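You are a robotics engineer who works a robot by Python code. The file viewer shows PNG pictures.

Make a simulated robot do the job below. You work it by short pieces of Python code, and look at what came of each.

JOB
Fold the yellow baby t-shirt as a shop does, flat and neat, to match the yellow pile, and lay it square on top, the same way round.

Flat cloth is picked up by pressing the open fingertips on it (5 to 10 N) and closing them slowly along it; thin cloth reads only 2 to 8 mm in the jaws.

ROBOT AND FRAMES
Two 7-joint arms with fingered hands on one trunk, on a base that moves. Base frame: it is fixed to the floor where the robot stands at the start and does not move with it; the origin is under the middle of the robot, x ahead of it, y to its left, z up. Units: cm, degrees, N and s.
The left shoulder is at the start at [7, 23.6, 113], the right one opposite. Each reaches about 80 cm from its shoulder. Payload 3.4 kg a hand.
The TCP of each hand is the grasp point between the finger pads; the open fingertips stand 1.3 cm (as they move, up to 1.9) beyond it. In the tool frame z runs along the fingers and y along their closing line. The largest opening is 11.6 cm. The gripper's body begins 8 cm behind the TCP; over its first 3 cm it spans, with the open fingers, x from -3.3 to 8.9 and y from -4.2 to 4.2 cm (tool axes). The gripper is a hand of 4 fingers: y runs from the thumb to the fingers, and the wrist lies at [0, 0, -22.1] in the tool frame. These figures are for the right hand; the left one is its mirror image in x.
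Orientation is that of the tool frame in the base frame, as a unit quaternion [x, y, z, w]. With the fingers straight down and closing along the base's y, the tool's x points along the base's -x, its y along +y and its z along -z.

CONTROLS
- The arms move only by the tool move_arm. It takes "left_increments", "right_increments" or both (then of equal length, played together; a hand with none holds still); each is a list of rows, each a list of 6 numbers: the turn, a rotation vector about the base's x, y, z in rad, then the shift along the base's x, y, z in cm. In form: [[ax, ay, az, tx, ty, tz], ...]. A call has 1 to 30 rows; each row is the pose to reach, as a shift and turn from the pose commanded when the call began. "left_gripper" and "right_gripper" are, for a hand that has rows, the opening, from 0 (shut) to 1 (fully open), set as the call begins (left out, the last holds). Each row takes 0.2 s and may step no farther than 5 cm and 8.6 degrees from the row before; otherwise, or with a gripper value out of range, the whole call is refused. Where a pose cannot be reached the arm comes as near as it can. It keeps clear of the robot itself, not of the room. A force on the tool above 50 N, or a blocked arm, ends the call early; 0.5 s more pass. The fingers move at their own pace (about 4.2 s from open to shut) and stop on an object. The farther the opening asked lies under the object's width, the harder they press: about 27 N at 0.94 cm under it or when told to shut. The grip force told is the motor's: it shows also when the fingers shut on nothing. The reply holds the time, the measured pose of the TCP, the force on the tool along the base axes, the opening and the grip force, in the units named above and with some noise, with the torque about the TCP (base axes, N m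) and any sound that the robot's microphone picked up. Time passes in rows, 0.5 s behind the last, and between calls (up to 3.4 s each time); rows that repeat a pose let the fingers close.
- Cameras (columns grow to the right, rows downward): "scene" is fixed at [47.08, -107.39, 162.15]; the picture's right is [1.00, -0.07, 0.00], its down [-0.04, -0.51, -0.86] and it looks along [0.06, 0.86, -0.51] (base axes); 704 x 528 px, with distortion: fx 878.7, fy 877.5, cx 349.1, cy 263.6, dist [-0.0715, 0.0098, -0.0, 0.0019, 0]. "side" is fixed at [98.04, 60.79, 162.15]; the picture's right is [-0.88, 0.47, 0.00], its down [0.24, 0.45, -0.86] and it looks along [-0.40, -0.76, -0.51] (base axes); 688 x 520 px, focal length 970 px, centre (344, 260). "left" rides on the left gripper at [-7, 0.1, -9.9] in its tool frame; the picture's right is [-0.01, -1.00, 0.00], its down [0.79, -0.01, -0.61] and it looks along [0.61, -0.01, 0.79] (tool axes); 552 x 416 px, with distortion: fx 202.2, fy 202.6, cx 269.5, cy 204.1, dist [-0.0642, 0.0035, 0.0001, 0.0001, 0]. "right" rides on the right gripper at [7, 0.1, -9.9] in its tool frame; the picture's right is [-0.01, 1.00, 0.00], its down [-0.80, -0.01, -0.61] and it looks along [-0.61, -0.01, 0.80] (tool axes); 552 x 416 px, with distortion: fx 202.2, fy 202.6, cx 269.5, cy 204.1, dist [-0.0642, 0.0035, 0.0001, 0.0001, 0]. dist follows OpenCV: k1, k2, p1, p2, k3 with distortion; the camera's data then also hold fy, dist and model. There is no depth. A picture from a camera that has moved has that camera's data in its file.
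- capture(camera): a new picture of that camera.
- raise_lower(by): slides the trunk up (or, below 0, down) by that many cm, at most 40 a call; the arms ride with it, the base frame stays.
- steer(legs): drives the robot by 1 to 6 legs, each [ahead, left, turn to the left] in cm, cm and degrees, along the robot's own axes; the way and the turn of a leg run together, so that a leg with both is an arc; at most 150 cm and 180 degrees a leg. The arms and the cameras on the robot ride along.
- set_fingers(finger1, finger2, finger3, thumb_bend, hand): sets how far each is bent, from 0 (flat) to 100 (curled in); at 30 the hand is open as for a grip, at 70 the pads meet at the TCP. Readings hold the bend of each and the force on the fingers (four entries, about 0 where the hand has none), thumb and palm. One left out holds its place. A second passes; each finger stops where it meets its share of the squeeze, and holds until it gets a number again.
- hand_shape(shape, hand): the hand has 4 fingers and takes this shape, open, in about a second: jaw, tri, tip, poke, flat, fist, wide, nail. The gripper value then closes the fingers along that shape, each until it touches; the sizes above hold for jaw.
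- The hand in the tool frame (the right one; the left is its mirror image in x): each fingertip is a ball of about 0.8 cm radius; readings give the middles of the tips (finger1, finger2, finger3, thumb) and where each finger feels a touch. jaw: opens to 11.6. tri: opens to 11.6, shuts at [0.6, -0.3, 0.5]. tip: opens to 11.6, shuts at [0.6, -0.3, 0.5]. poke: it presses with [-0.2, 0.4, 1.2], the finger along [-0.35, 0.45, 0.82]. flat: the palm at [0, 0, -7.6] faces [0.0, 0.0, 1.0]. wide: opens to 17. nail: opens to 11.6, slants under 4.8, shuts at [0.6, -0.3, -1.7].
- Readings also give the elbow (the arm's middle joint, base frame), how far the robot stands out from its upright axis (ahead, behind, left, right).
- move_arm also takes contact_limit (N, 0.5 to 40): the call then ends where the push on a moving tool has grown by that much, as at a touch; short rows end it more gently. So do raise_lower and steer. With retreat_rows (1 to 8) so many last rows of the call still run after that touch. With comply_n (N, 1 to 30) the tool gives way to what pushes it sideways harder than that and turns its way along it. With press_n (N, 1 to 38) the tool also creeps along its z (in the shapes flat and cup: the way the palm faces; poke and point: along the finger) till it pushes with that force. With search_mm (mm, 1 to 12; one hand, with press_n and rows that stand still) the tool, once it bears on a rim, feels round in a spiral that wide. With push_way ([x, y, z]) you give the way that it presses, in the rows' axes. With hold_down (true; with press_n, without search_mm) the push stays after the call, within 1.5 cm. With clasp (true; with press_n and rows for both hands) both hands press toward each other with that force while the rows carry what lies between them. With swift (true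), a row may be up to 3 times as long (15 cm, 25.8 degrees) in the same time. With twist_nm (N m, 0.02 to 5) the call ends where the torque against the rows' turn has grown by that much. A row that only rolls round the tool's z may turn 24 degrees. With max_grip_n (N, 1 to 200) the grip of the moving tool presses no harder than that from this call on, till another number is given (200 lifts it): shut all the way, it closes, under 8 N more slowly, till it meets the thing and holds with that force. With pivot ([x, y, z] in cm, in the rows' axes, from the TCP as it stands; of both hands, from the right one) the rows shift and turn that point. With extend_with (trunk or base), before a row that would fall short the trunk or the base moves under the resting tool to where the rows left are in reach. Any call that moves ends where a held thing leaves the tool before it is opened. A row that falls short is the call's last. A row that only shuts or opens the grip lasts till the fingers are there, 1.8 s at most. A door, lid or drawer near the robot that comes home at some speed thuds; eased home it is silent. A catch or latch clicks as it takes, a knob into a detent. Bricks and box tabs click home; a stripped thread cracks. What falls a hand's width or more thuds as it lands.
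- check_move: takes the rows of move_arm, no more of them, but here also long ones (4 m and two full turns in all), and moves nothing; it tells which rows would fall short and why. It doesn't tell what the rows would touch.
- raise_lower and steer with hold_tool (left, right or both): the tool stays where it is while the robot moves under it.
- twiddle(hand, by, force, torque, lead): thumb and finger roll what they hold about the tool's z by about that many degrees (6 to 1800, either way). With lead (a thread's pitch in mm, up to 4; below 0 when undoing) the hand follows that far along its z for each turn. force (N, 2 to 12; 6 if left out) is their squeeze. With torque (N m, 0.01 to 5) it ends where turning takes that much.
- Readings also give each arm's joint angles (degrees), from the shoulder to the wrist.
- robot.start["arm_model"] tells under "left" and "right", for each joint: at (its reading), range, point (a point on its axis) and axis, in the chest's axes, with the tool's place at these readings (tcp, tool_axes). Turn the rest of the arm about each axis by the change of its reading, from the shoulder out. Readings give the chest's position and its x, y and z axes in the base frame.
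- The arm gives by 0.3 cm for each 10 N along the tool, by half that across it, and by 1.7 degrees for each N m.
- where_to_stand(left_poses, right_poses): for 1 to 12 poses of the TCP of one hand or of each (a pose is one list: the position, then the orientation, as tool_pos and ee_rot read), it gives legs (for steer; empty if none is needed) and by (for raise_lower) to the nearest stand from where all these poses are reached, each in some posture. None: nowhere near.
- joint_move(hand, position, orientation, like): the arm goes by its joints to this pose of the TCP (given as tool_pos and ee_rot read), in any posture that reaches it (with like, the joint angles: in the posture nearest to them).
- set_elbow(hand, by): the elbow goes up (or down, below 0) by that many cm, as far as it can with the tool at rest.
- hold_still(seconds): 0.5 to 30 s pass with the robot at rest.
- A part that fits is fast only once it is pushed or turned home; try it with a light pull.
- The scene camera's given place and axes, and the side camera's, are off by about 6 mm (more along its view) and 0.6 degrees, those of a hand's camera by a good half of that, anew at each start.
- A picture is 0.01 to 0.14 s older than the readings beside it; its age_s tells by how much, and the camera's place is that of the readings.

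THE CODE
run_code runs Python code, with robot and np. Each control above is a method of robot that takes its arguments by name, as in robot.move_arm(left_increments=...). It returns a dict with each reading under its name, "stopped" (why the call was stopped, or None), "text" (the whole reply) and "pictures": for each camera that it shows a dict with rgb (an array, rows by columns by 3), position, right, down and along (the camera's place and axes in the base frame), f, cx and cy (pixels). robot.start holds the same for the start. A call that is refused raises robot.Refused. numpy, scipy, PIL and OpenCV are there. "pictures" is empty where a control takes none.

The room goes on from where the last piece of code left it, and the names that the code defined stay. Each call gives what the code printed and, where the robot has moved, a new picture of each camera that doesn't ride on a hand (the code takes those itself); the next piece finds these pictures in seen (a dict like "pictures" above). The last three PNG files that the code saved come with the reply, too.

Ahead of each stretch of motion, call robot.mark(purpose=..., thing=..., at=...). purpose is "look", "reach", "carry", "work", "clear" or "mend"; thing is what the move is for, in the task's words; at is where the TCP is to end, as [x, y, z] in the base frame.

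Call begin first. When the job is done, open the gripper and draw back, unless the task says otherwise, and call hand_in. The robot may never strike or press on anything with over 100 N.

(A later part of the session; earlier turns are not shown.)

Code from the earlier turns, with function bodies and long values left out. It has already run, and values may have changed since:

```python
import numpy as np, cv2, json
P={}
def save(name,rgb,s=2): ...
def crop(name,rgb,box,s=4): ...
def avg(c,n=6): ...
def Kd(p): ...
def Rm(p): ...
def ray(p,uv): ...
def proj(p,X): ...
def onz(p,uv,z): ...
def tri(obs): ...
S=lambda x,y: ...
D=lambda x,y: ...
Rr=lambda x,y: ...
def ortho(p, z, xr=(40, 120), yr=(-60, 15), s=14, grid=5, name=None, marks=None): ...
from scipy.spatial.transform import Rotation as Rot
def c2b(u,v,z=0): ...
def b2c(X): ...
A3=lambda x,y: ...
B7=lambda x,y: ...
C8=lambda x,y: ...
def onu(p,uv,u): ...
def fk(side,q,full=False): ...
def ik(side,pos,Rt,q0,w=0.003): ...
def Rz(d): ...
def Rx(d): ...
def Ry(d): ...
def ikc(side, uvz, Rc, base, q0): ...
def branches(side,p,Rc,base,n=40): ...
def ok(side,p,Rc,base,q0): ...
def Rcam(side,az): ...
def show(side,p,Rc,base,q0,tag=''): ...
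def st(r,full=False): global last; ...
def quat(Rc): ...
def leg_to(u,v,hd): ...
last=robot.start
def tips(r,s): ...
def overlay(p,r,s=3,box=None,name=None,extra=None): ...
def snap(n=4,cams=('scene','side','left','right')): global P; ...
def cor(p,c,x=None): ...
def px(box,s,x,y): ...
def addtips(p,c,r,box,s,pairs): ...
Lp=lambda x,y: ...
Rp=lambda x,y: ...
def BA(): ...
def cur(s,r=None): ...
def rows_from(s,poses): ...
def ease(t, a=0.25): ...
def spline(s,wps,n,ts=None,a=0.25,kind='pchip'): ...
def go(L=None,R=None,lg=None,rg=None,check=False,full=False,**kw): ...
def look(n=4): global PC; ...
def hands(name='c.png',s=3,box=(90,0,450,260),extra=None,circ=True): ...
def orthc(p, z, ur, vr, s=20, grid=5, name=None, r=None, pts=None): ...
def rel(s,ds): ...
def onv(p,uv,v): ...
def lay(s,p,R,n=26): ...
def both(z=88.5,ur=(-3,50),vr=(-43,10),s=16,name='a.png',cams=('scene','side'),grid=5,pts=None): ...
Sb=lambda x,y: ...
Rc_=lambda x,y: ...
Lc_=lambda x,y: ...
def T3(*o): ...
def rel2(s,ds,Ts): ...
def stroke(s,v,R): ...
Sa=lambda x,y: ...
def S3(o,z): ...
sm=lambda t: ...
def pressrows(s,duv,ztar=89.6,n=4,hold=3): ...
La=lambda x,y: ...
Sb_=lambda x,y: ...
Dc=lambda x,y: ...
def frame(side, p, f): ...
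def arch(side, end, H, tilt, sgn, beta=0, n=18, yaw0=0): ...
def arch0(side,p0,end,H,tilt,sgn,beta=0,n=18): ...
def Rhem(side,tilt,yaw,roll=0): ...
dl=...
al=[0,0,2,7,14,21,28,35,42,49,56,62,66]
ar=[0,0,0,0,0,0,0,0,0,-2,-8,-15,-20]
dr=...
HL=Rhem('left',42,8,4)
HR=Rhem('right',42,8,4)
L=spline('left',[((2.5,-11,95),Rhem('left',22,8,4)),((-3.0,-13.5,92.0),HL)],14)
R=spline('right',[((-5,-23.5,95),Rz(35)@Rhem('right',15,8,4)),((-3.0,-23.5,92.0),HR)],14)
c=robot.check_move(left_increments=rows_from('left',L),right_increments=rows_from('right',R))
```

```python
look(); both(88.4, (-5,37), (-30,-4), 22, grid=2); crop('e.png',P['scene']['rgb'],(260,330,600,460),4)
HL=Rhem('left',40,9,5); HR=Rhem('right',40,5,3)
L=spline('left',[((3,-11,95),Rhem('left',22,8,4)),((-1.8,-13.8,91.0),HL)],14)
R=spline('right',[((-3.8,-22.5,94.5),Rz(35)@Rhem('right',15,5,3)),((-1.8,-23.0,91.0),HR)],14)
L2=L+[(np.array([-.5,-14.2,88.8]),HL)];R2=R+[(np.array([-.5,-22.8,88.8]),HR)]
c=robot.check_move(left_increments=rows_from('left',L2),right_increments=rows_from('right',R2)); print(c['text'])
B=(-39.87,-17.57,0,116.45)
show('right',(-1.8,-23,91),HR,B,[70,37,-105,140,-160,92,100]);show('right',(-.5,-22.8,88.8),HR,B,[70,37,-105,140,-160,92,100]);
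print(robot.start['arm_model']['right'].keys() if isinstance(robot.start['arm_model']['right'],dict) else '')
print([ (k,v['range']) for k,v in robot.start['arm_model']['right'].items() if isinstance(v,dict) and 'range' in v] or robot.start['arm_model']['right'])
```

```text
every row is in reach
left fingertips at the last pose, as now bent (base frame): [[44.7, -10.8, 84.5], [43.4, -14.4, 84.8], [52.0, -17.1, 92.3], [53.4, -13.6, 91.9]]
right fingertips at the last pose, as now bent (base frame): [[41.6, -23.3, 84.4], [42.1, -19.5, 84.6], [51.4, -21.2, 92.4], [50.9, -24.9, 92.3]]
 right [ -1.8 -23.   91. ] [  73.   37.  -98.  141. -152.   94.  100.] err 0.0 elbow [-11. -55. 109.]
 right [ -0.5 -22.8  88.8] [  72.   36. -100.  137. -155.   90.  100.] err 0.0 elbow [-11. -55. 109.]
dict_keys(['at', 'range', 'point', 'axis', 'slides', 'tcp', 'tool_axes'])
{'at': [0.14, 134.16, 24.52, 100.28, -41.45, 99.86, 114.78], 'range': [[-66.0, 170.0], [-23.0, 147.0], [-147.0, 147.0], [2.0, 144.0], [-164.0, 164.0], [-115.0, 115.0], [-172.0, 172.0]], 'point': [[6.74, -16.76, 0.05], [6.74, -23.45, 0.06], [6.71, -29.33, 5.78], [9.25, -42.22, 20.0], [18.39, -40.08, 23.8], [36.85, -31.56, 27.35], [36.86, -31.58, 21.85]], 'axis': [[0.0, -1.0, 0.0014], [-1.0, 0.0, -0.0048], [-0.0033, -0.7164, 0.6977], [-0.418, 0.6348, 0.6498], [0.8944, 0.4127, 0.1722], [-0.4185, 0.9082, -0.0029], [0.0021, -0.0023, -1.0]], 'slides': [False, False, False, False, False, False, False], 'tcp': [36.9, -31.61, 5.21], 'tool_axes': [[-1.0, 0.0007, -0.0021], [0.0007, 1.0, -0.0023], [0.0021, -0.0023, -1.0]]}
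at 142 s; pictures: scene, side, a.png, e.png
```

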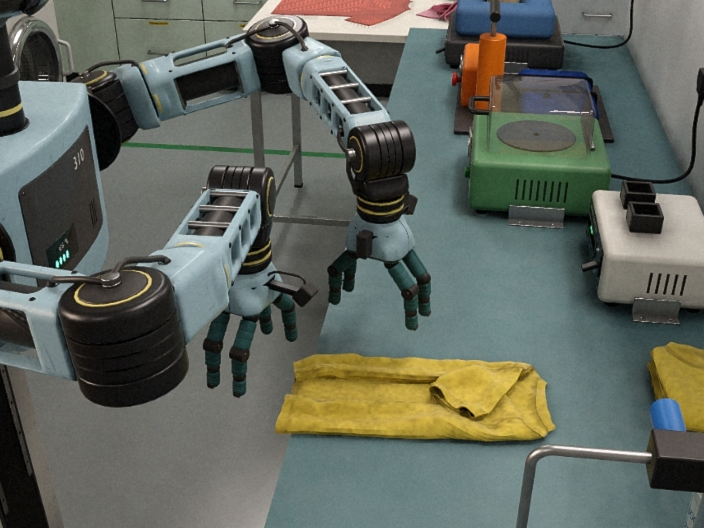

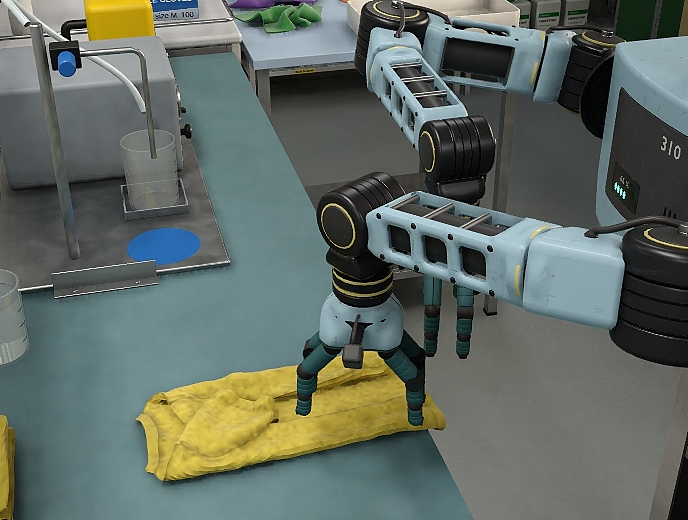

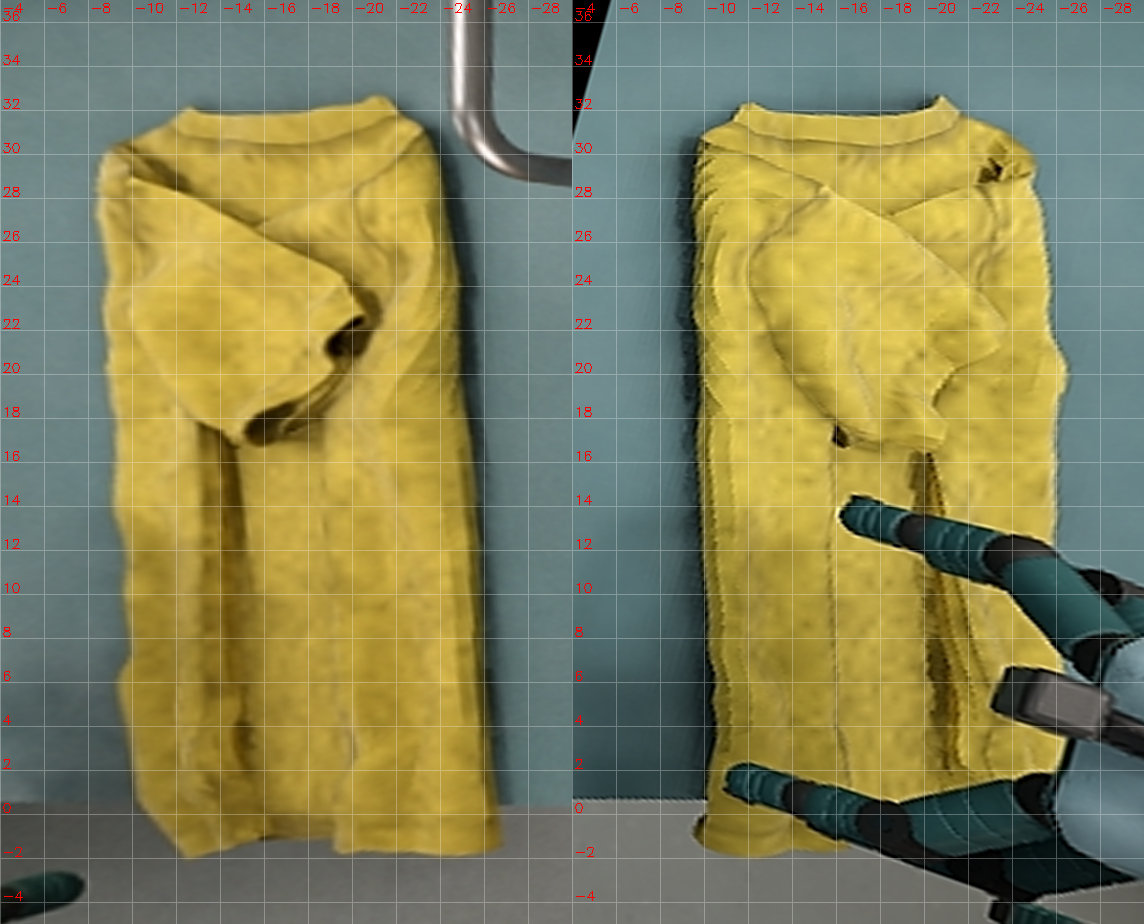

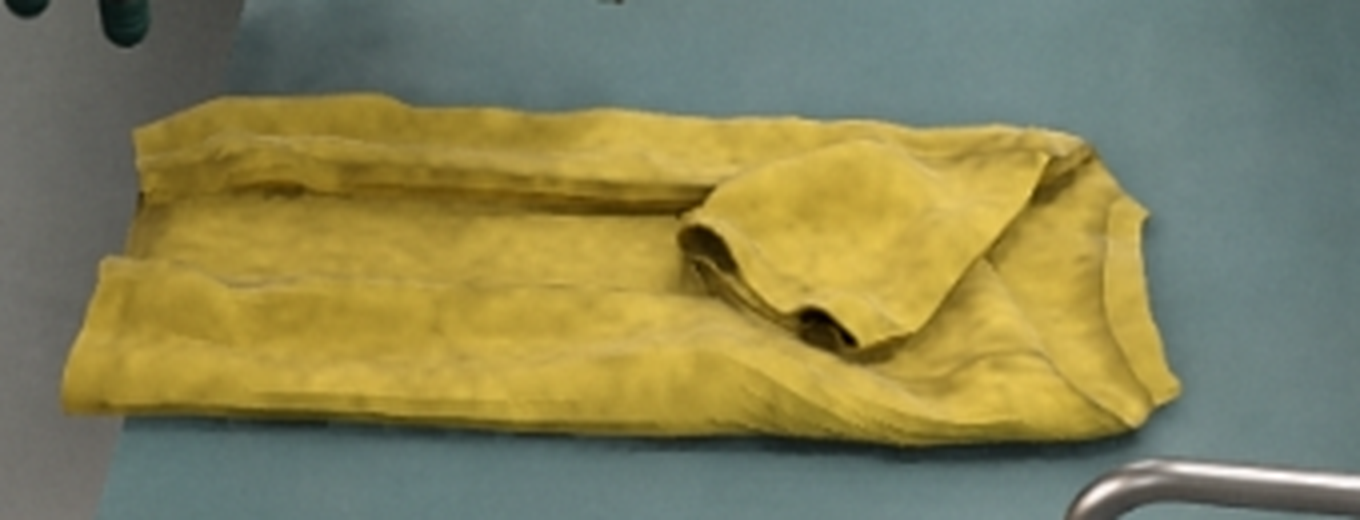

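```python
r=go(L,R,lg=.45,rg=.45)
look(); print(b2c(tips(last,'left')),b2c(tips(last,'right'))); hands('d.png',s=2,box=(60,0,480,330)); crop('e.png',P['scene']['rgb'],(200,300,400,460),5)
```

```text
Traceback (most recent call last):
  File "code77", line 1, in <module>
    r=go(L,R,lg=.45,rg=.45)
  File "code15", line 32, in go
    r=robot.move_arm(**a,**kw); st(r,full)
Refused: row 5 steps farther than a row can; nothing moved
at 142 s; pictures: scene, side
```

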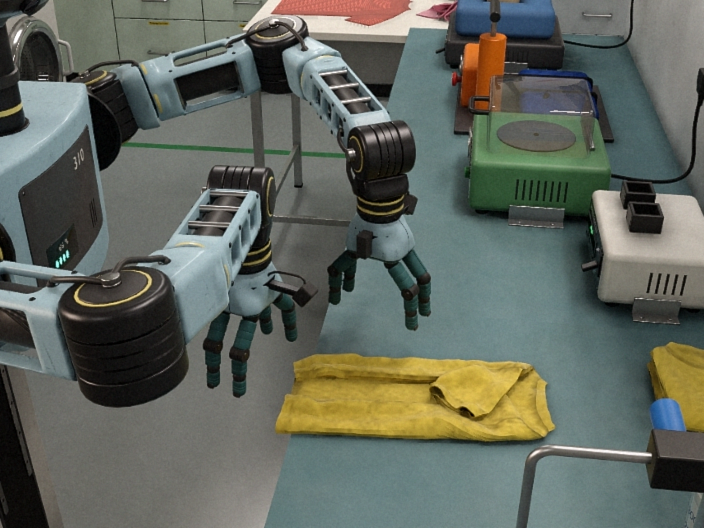

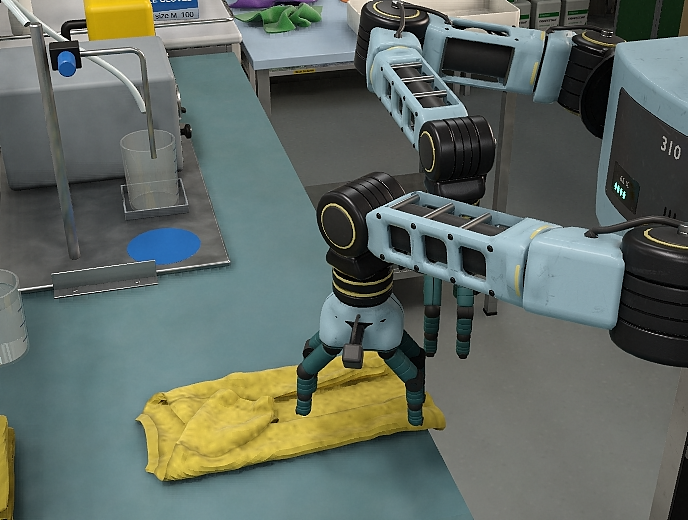

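```python
L=spline('left',[((3,-11,95),Rhem('left',22,8,4)),((-1.8,-13.8,91.0),HL)],15,ts=[0,.5,1])
R=spline('right',[((-3.8,-22.5,94.5),Rz(35)@Rhem('right',15,5,3)),((-1.8,-23.0,91.0),HR)],15,ts=[0,.5,1])
r=go(L,R,lg=.45,rg=.45)
look(); print(b2c(tips(last,'left')),b2c(tips(last,'right'))); hands('d.png',s=2,box=(60,0,480,330)); crop('e.png',P['scene']['rgb'],(200,300,400,460),5)
```

```text
t 145.9 stopped None
  left uvz [ -1.67 -13.79  90.97] zdir [ 0.62 -0.16 -0.76] F [ 0.86 -1.55  0.2 ] w 5.24 grip 0.1 q [ 100.   29. -118.  140. -143.   78.  116.] elb [ -8.  17. 120.]
  right uvz [ -1.68 -23.    90.98] zdir [ 0.64  0.1  -0.76] F [ 0.23 -0.56  1.4 ] w 5.24 grip 0.1 q [  86.   34. -108.  141. -147.   89.  109.] elb [ -9. -54. 114.]
  base [-39.88 -17.57] 0.0 chest z 116.43
  >> ["left joints allow a turn about the tool's z of: [180.0, -90.0]", "right joints allow a turn about the tool's z of: [90.0, -240.0]"]
[[ -3.73 -11.75  88.34]
 [ -4.37 -15.47  88.69]
 [  0.87 -15.91  93.01]
 [  1.54 -12.19  92.58]] [[ -3.84 -25.    88.33]
 [ -4.21 -21.25  88.51]
 [  1.11 -20.95  92.79]
 [  1.39 -24.72  92.79]]
at 146 s; pictures: scene, side, d.png, e.png
```

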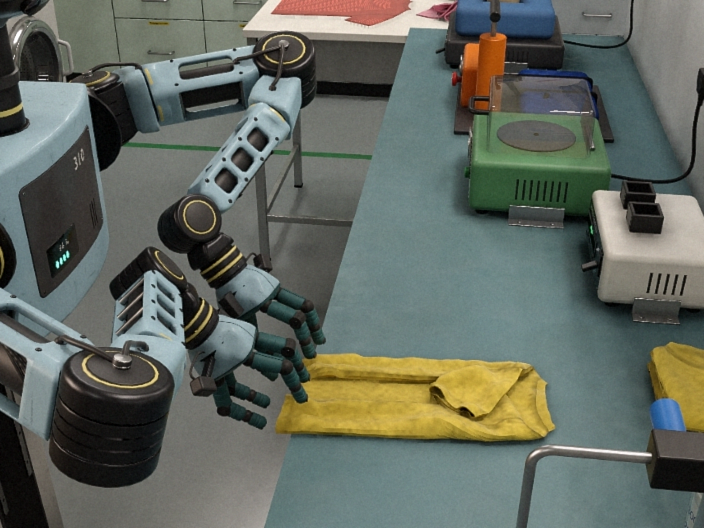

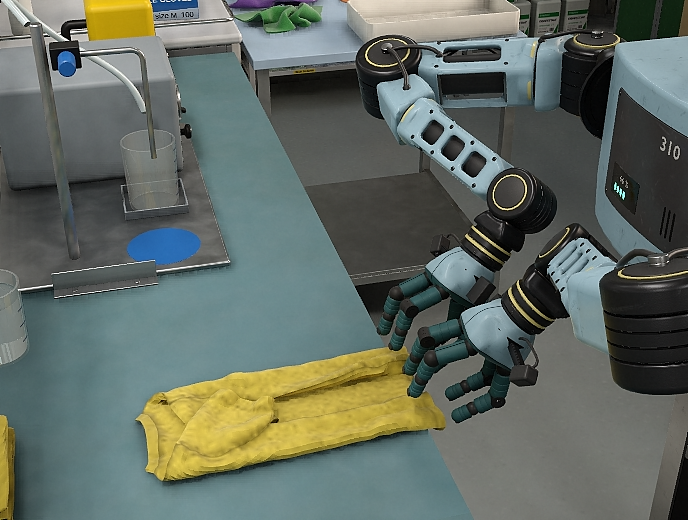

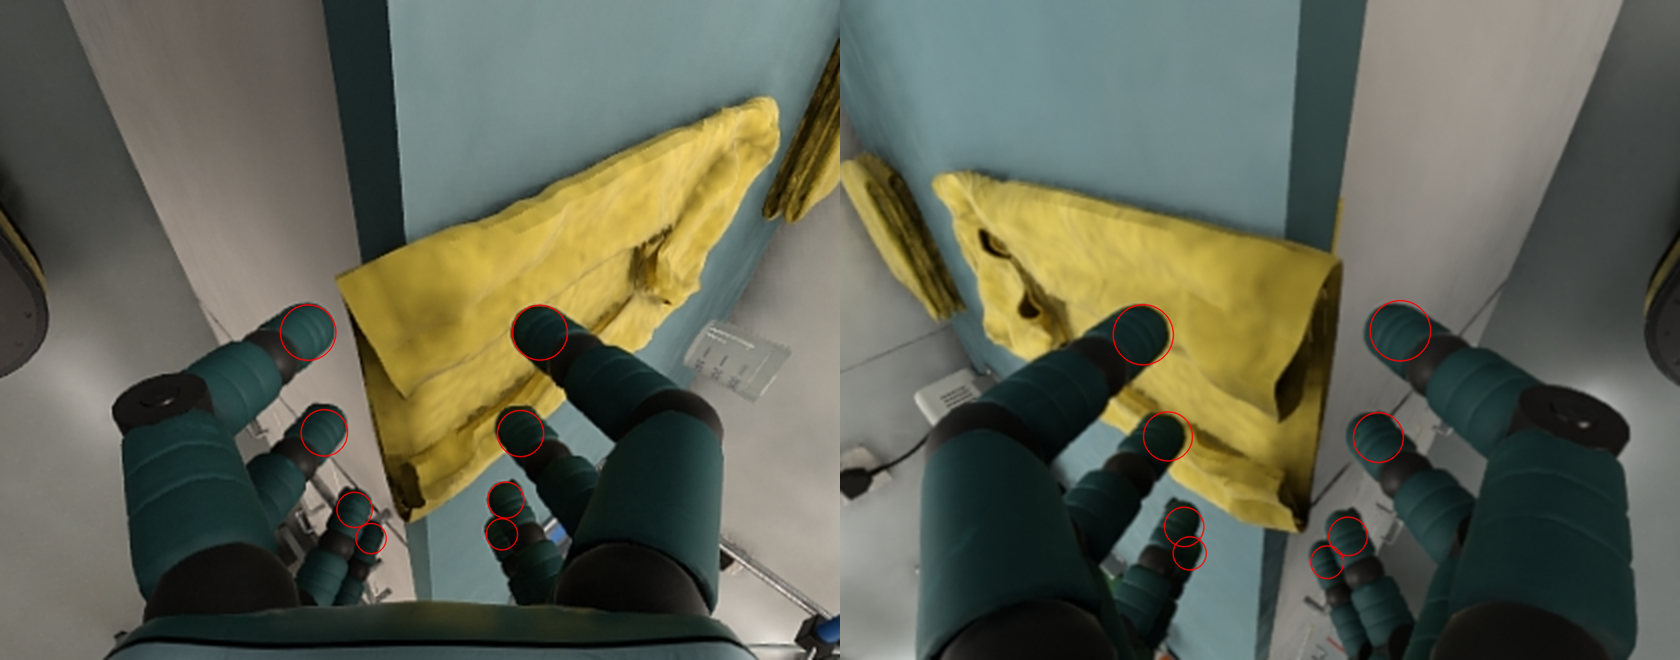

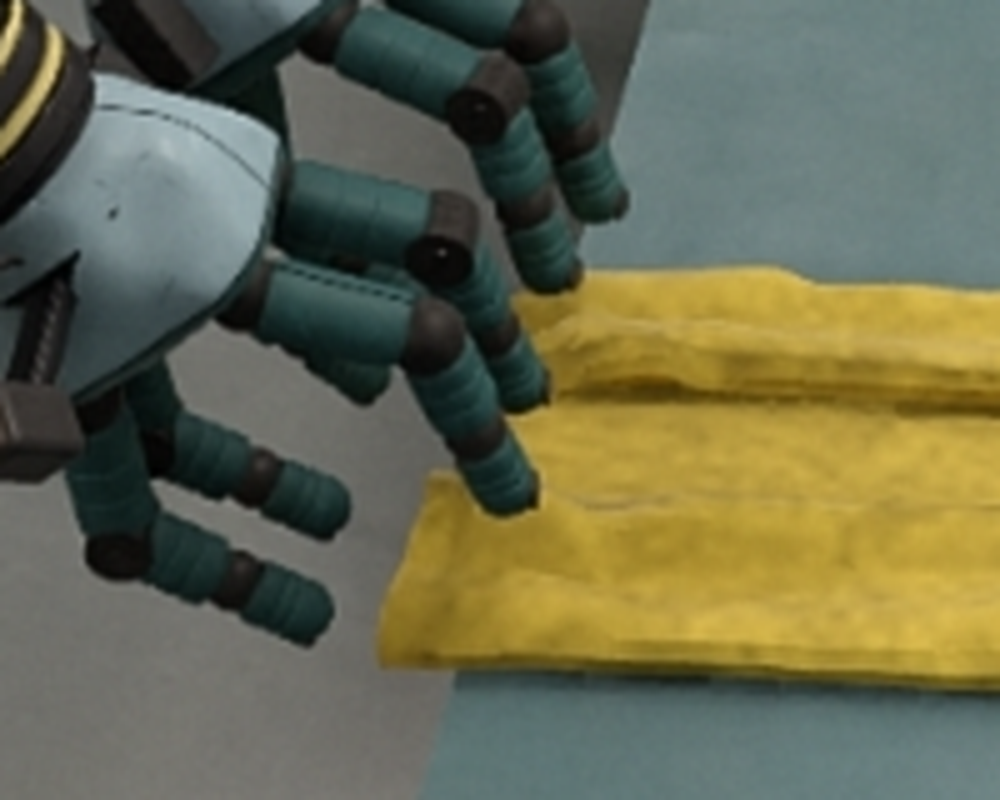

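```python
bx=(60,0,480,330)
l=lambda x,y:(PC['left'],px(bx,2,x,y)); rr=lambda x,y:(PC['right'],px(bx,2,x-840,y))
print('left corner',T3(l(337,277),rr(1305,530)))
print('right corner',T3(l(410,521),rr(1342,260)))
print('left flap',T3(l(408,398),rr(1270,495)))
print('right flap',T3(l(405,462),rr(1280,419)))
for q in [l(390,20),l(403,220),l(428,580),rr(1298,20),rr(1287,220),rr(1258,580)]: print('edge',S3(q,88.0))
for q in [l(407,244),rr(1287,240)]: print('side at edge',S3(q,88.3))
crop('d.png',PC['left']['rgb'],(200,90,360,280),5); crop('e.png',PC['right']['rgb'],(190,90,350,280),5)
```

```text
left corner (array([ -1.81, -11.16,  87.25]), [0.1, 0.1])
right corner (array([ -1.5 , -26.24,  88.28]), [0.22, 0.22])
left flap (array([ -0.89, -15.73,  89.27]), [0.19, 0.19])
right flap (array([ -0.98, -20.16,  88.86]), [0.34, 0.34])
edge [ 0.37 -5.16 88.  ]
edge [ 0.27 -9.82 88.  ]
edge [ -0.25 -38.35  88.  ]
edge [  0.42 -31.28  88.  ]
edge [  0.37 -26.8   88.  ]
edge [ 0.74 -2.5  88.  ]
side at edge [  0.12 -10.43  88.3 ]
side at edge [  0.1  -26.36  88.3 ]
at 146 s; pictures: d.png, e.png
```

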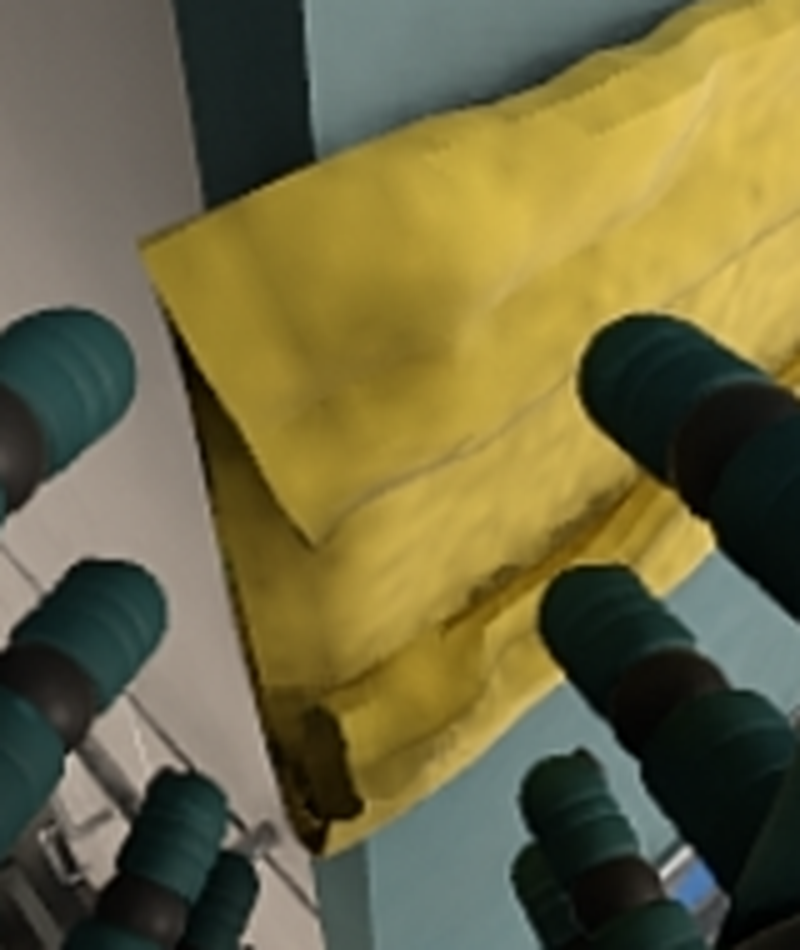

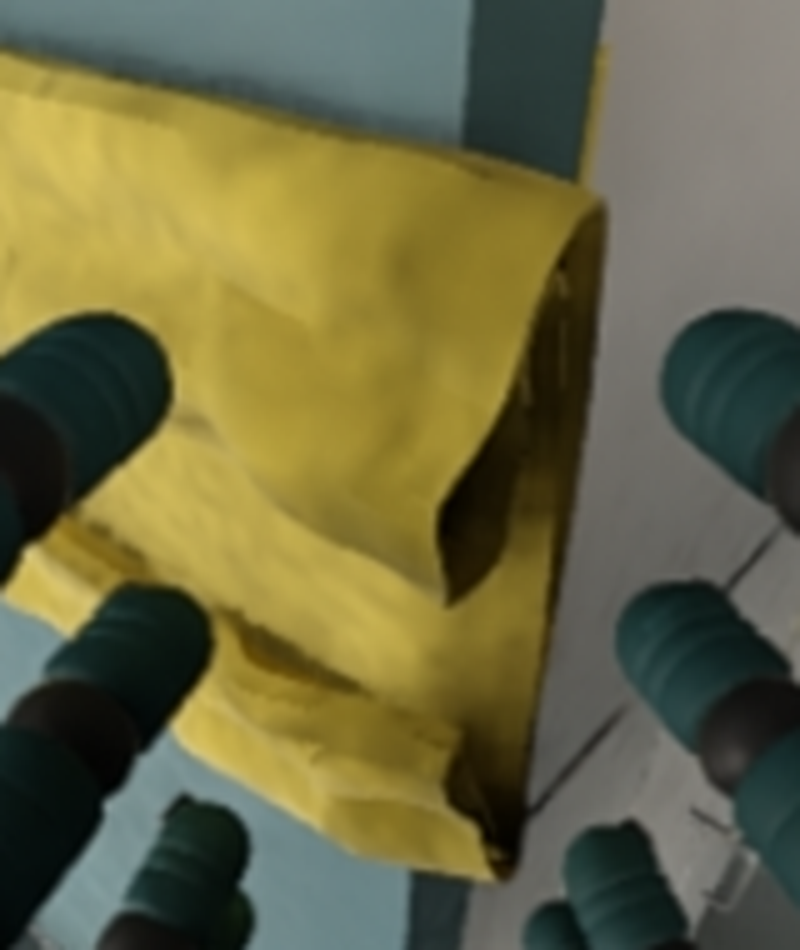

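```python
HL=Rhem('left',40,3,9); HR=Rhem('right',40,2,6)
wp=[(-0.6,89.5),(0.4,88.4),(1.55,88.4),(2.15,89.1),(2.25,90.3)]
ts=[0,.27,.46,.64,.8,1]
L=spline('left',[((u,-14.0-.12*(u+.3),z),HL) for u,z in wp],10,ts=ts,a=.15)
R=spline('right',[((u,-22.9+.06*(u+.3),z),HR) for u,z in wp],10,ts=ts,a=.15)
L2=L+[(np.array([-.35,-13.9,89.25]),HL)];R2=R+[(np.array([-.35,-23,89.25]),HR)]
c=robot.check_move(left_increments=rows_from('left',L2),right_increments=rows_from('right',R2)); print(c['text'])
if c['text'].startswith('every row'):
    r=go(L,R,lg=.6,rg=.6)
    look(); print(b2c(tips(last,'left')),b2c(tips(last,'right'))); hands('d.png',s=2,box=(60,0,480,330)); crop('e.png',P['scene']['rgb'],(200,300,400,460),5)
```

```text
every row is in reach
left fingertips at the last pose, as now bent (base frame): [[46.3, -11.5, 86.4], [45.3, -15.1, 87.0], [50.5, -15.8, 91.4], [51.6, -12.2, 90.7]]
right fingertips at the last pose, as now bent (base frame): [[43.7, -23.6, 86.5], [44.3, -19.9, 86.9], [49.4, -21.3, 91.2], [48.7, -25.0, 90.9]]
t 148.4 stopped None
  left uvz [  2.2  -14.3   90.23] zdir [ 0.64 -0.16 -0.76] F [ 0.47 -1.64 -0.6 ] w 6.88 grip 0.0 q [  99.   29. -118.  133. -144.   74.  120.] elb [ -8.  17. 119.]
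  right uvz [  2.19 -22.81  90.28] zdir [ 0.64  0.1  -0.77] F [ 0.52 -1.42  1.2 ] w 6.86 grip 0.1 q [  86.   35. -107.  134. -146.   83.  108.] elb [ -9. -55. 114.]
  base [-39.88 -17.57] 0.0 chest z 116.51
  >> ["left joints allow a turn about the tool's z of: [180.0, -90.0]", "right joints allow a turn about the tool's z of: [90.0, -340.0]"]
[[ -0.74 -12.82  86.89]
 [ -0.93 -16.49  87.55]
 [  5.69 -16.    92.94]
 [  5.9  -12.26  92.19]] [[ -0.67 -24.44  87.06]
 [ -0.97 -20.69  87.47]
 [  5.67 -21.06  92.8 ]
 [  5.86 -24.83  92.53]]
at 148 s; pictures: scene, side, d.png, e.png
```

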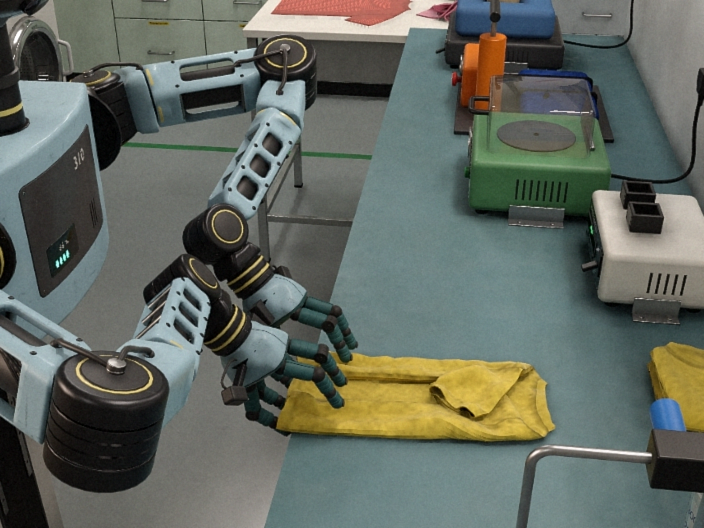

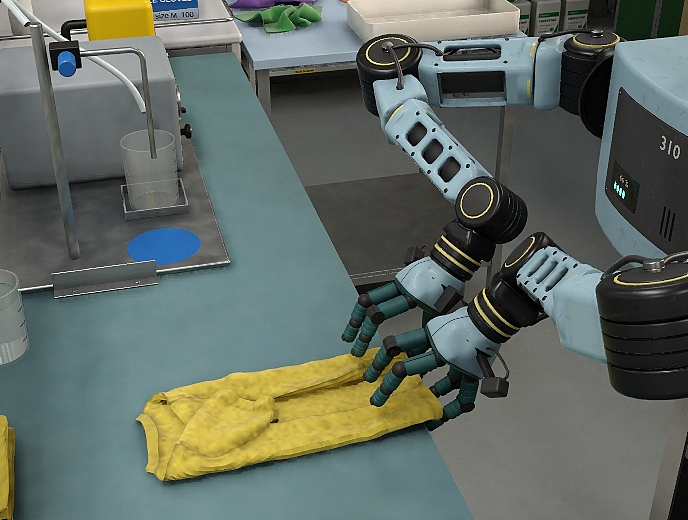

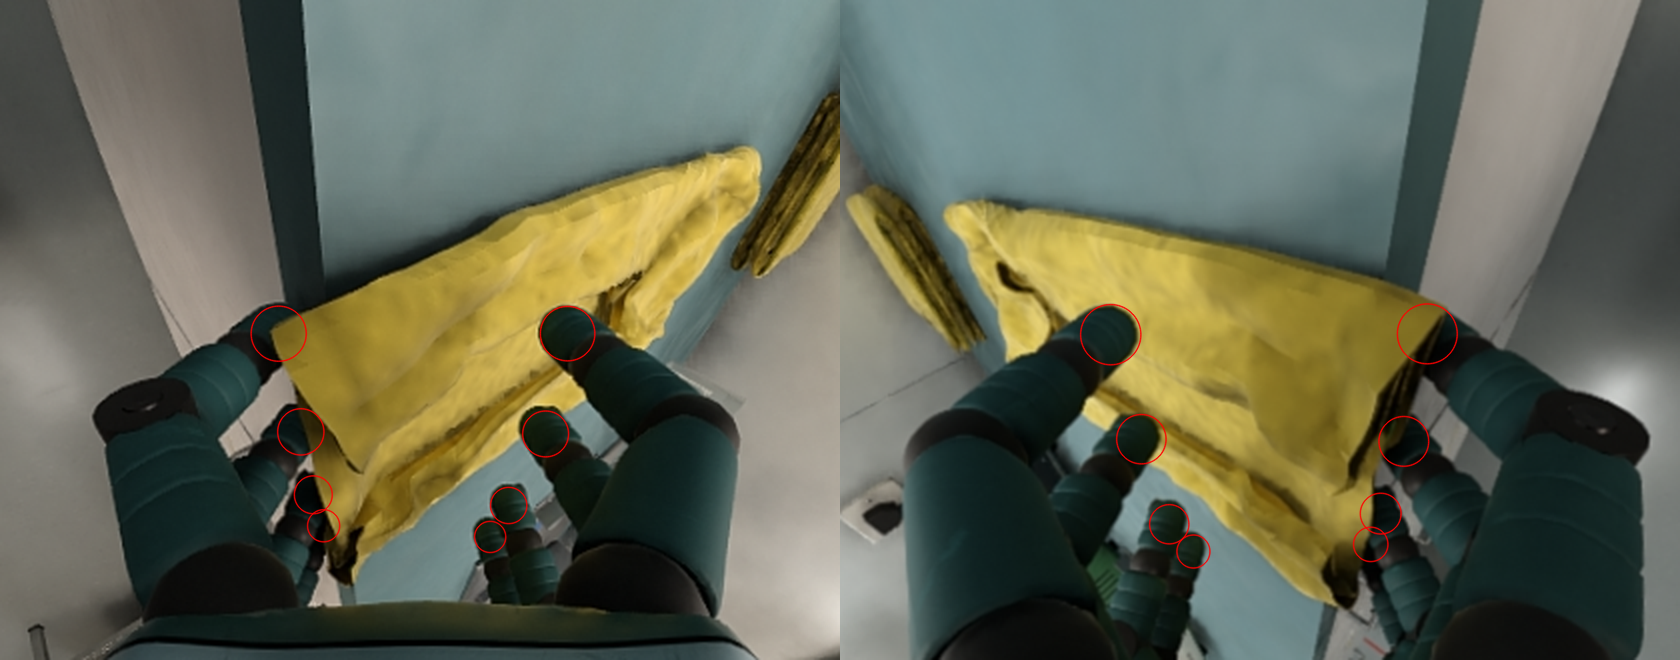

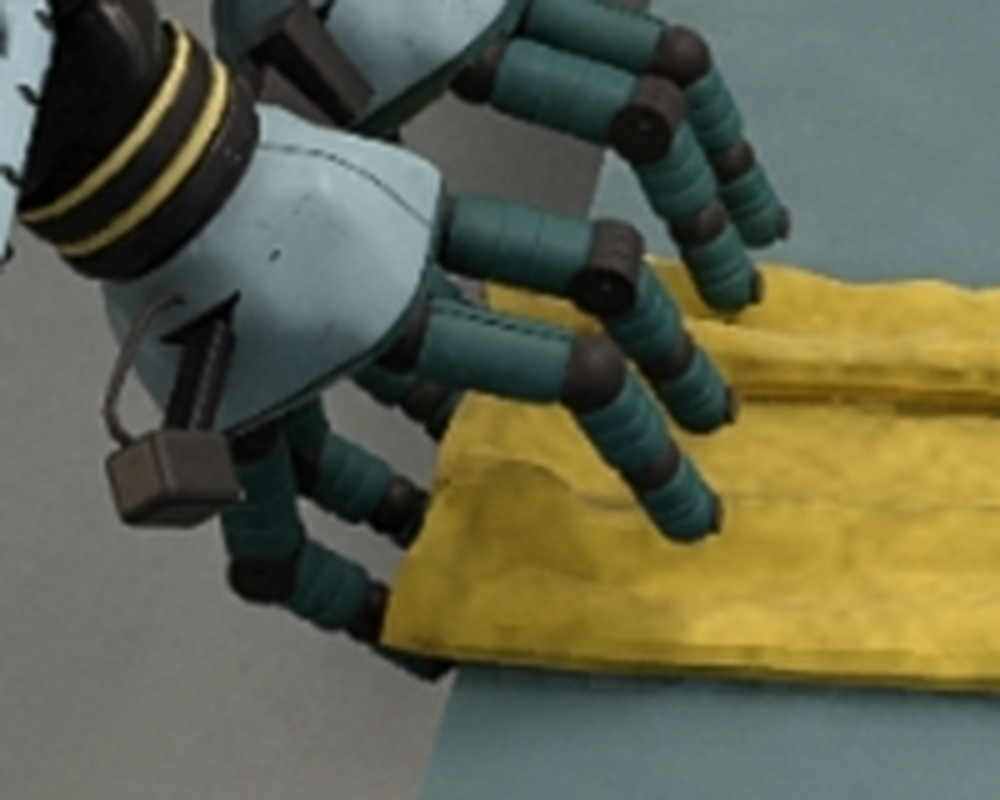

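```python
pL,RL0=cur('left'); pR,RR0=cur('right')
ss=list(np.linspace(.1,1,11))+[1,1,1]
L=[(pL+(np.array([-.3,-14.2,89.3])-pL)*s,RL0) for s in ss]; R=[(pR+(np.array([-.3,-22.9,89.25])-pR)*s,RR0) for s in ss]
r=go(L,R,lg=0,rg=0,max_grip_n=9)
look(); print(b2c(tips(last,'left')),b2c(tips(last,'right'))); hands('d.png',s=3,box=(130,50,410,300)); crop('e.png',P['scene']['rgb'],(200,300,400,460),5)
```

```text
t 151.8 stopped None
  left uvz [ -0.24 -14.23  89.45] zdir [ 0.64 -0.16 -0.75] F [ 2.23 -1.76  3.3 ] w 0.0 grip 8.4 q [  97.   28. -118.  136. -146.   78.  123.] elb [ -8.  16. 118.]
  right uvz [ -0.28 -22.89  89.27] zdir [ 0.64  0.1  -0.76] F [ 1.36 -1.03  3.9 ] w 0.0 grip 9.3 q [  85.   34. -109.  137. -149.   86.  112.] elb [ -9. -54. 113.]
  base [-39.88 -17.57] 0.0 chest z 116.37
  >> ["left joints allow a turn about the tool's z of: [170.0, -80.0]", "right joints allow a turn about the tool's z of: [80.0, -220.0]"]
[[ -0.74 -12.51  88.01]
 [ -0.64 -16.27  88.65]
 [  0.74 -16.08  89.86]
 [  0.59 -12.47  89.08]] [[ -0.55 -24.68  88.01]
 [ -0.7  -20.94  88.44]
 [  0.62 -21.01  89.54]
 [  0.77 -24.73  89.11]]
at 152 s; pictures: scene, side, d.png, e.png
```

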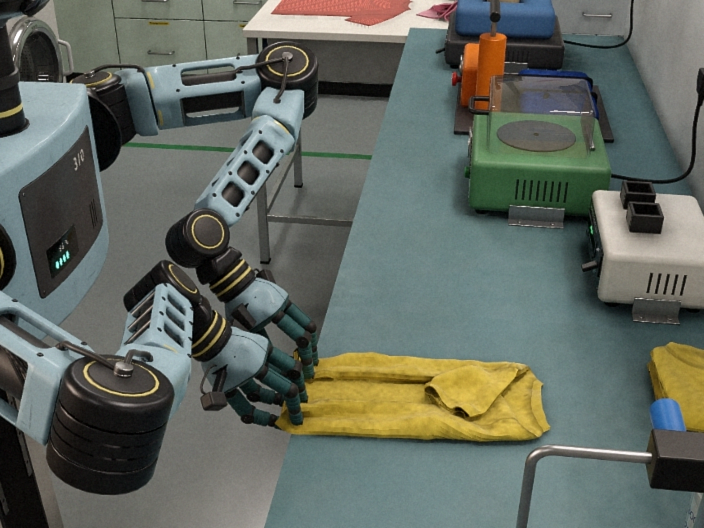

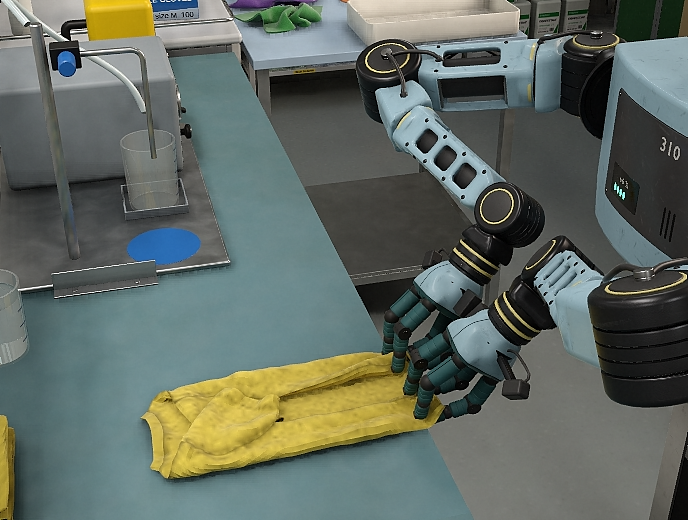

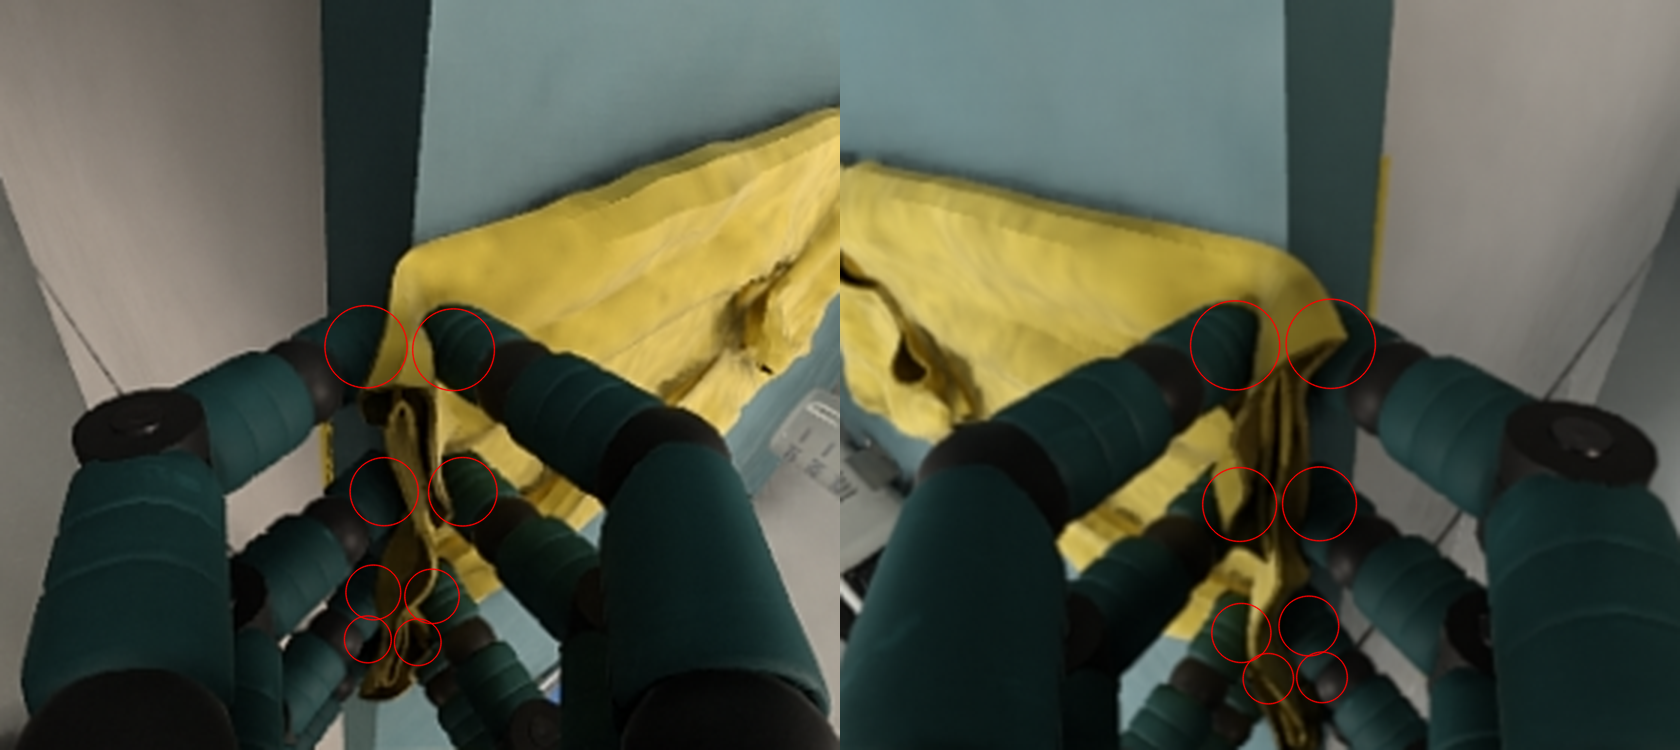

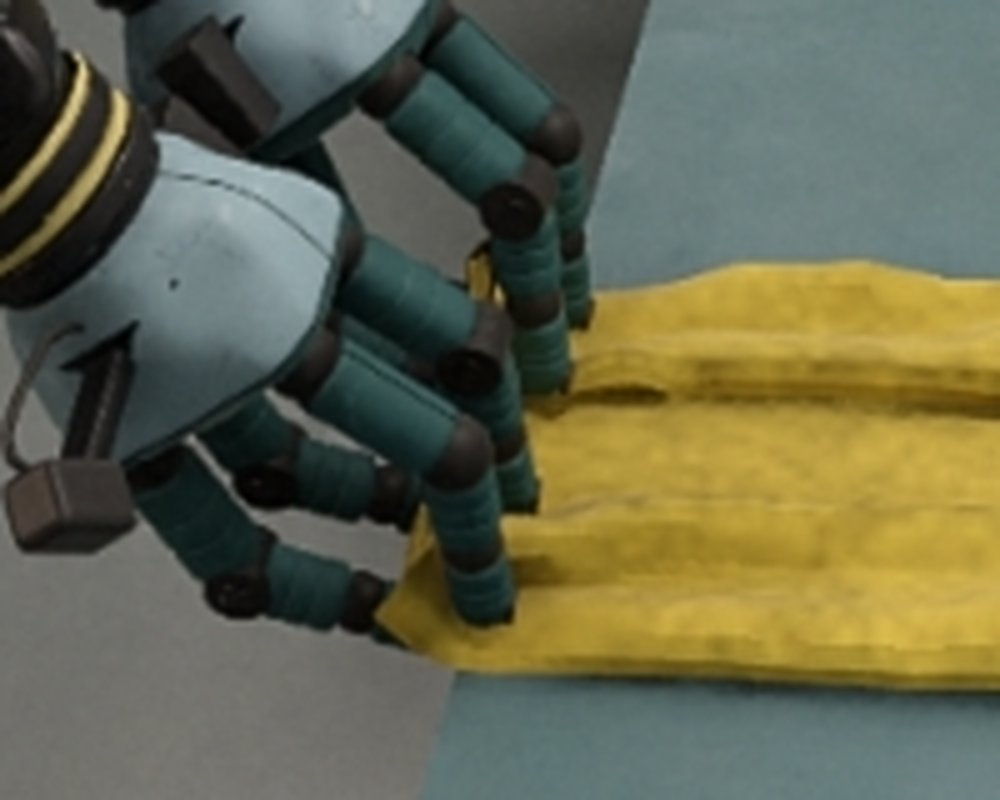

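```python
both(88.4, (-5,37), (-30,-4), 22, grid=2)
pL,RL0=cur('left'); pR,RR0=cur('right')
L=[];R=[]
for s in ease(np.arange(1,11)/10,.25):
    th=np.radians(64)*s; du=15.2*(1-np.cos(th))+0.5*s; dz=13.7*np.sin(th); t=40-26*s
    L.append((pL+np.array([du,.06*du,dz]),Rz(2*s)@Rhem('left',t,3,9))); R.append((pR+np.array([du+.2*s,.06*du,dz]),Rz(2*s)@Rhem('right',t,2,6+s)))
c=robot.check_move(left_increments=rows_from('left',L),right_increments=rows_from('right',R)); print(c['text'])
if c['text'].startswith('every row'):
    robot.mark(purpose='work',thing='yellow baby t-shirt, fold the hem up to the shoulders',at=list(c2b(27.9,-21.3,92.4)))
    r=go(L,R)
    r=st(robot.steer(legs=[leg_to(-28,-16.95,0)]))
    look(); hands('d.png',s=2,box=(0,0,552,330),circ=False); crop('e.png',P['scene']['rgb'],(280,260,600,460),4)
```

```text
every row is in reach
left fingertips at the last pose, as now bent (base frame): [[56.7, -13.4, 100.6], [56.0, -17.1, 101.1], [57.7, -17.4, 101.6], [58.3, -13.7, 101.0]]
right fingertips at the last pose, as now bent (base frame): [[54.4, -25.4, 100.5], [55.1, -21.7, 101.0], [56.7, -22.0, 101.4], [56.1, -25.7, 100.9]]
t 154.5 stopped None
  left uvz [  8.73 -13.69 101.63] zdir [ 0.24 -0.16 -0.96] F [ 0.11 -0.49 -0.3 ] w 0.0 grip 9.5 q [108.  31. -99. 104. -86.  74.  73.] elb [ -9.  18. 124.]
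  right uvz [  8.99 -22.27 101.61] zdir [ 0.23  0.13 -0.96] F [ 0.54 -0.6   0.8 ] w 0.0 grip 8.6 q [ 97.  31. -87. 103. -93.  84.  69.] elb [ -8. -53. 120.]
  base [-39.88 -17.57] 0.0 chest z 116.43
  >> ["left joints allow a turn about the tool's z of: [240.0, -100.0]", "right joints allow a turn about the tool's z of: [100.0, -240.0]"]
t 156.4 stopped None
  left uvz [ 21.04 -13.04 101.54] zdir [ 0.24 -0.16 -0.96] F [ 0.35 -0.64  0.3 ] w 0.0 grip 9.2 q [108.  31. -99. 104. -86.  74.  73.] elb [  3.  18. 124.]
  right uvz [ 21.29 -21.63 101.48] zdir [ 0.23  0.14 -0.96] F [ 0.14 -0.17  1.1 ] w 0.0 grip 9.3 q [ 97.  32. -87. 103. -93.  84.  69.] elb [  4. -53. 120.]
  base [-27.88 -17.12] 0.3 chest z 116.43
at 156 s; pictures: scene, side, a.png, e.png
```

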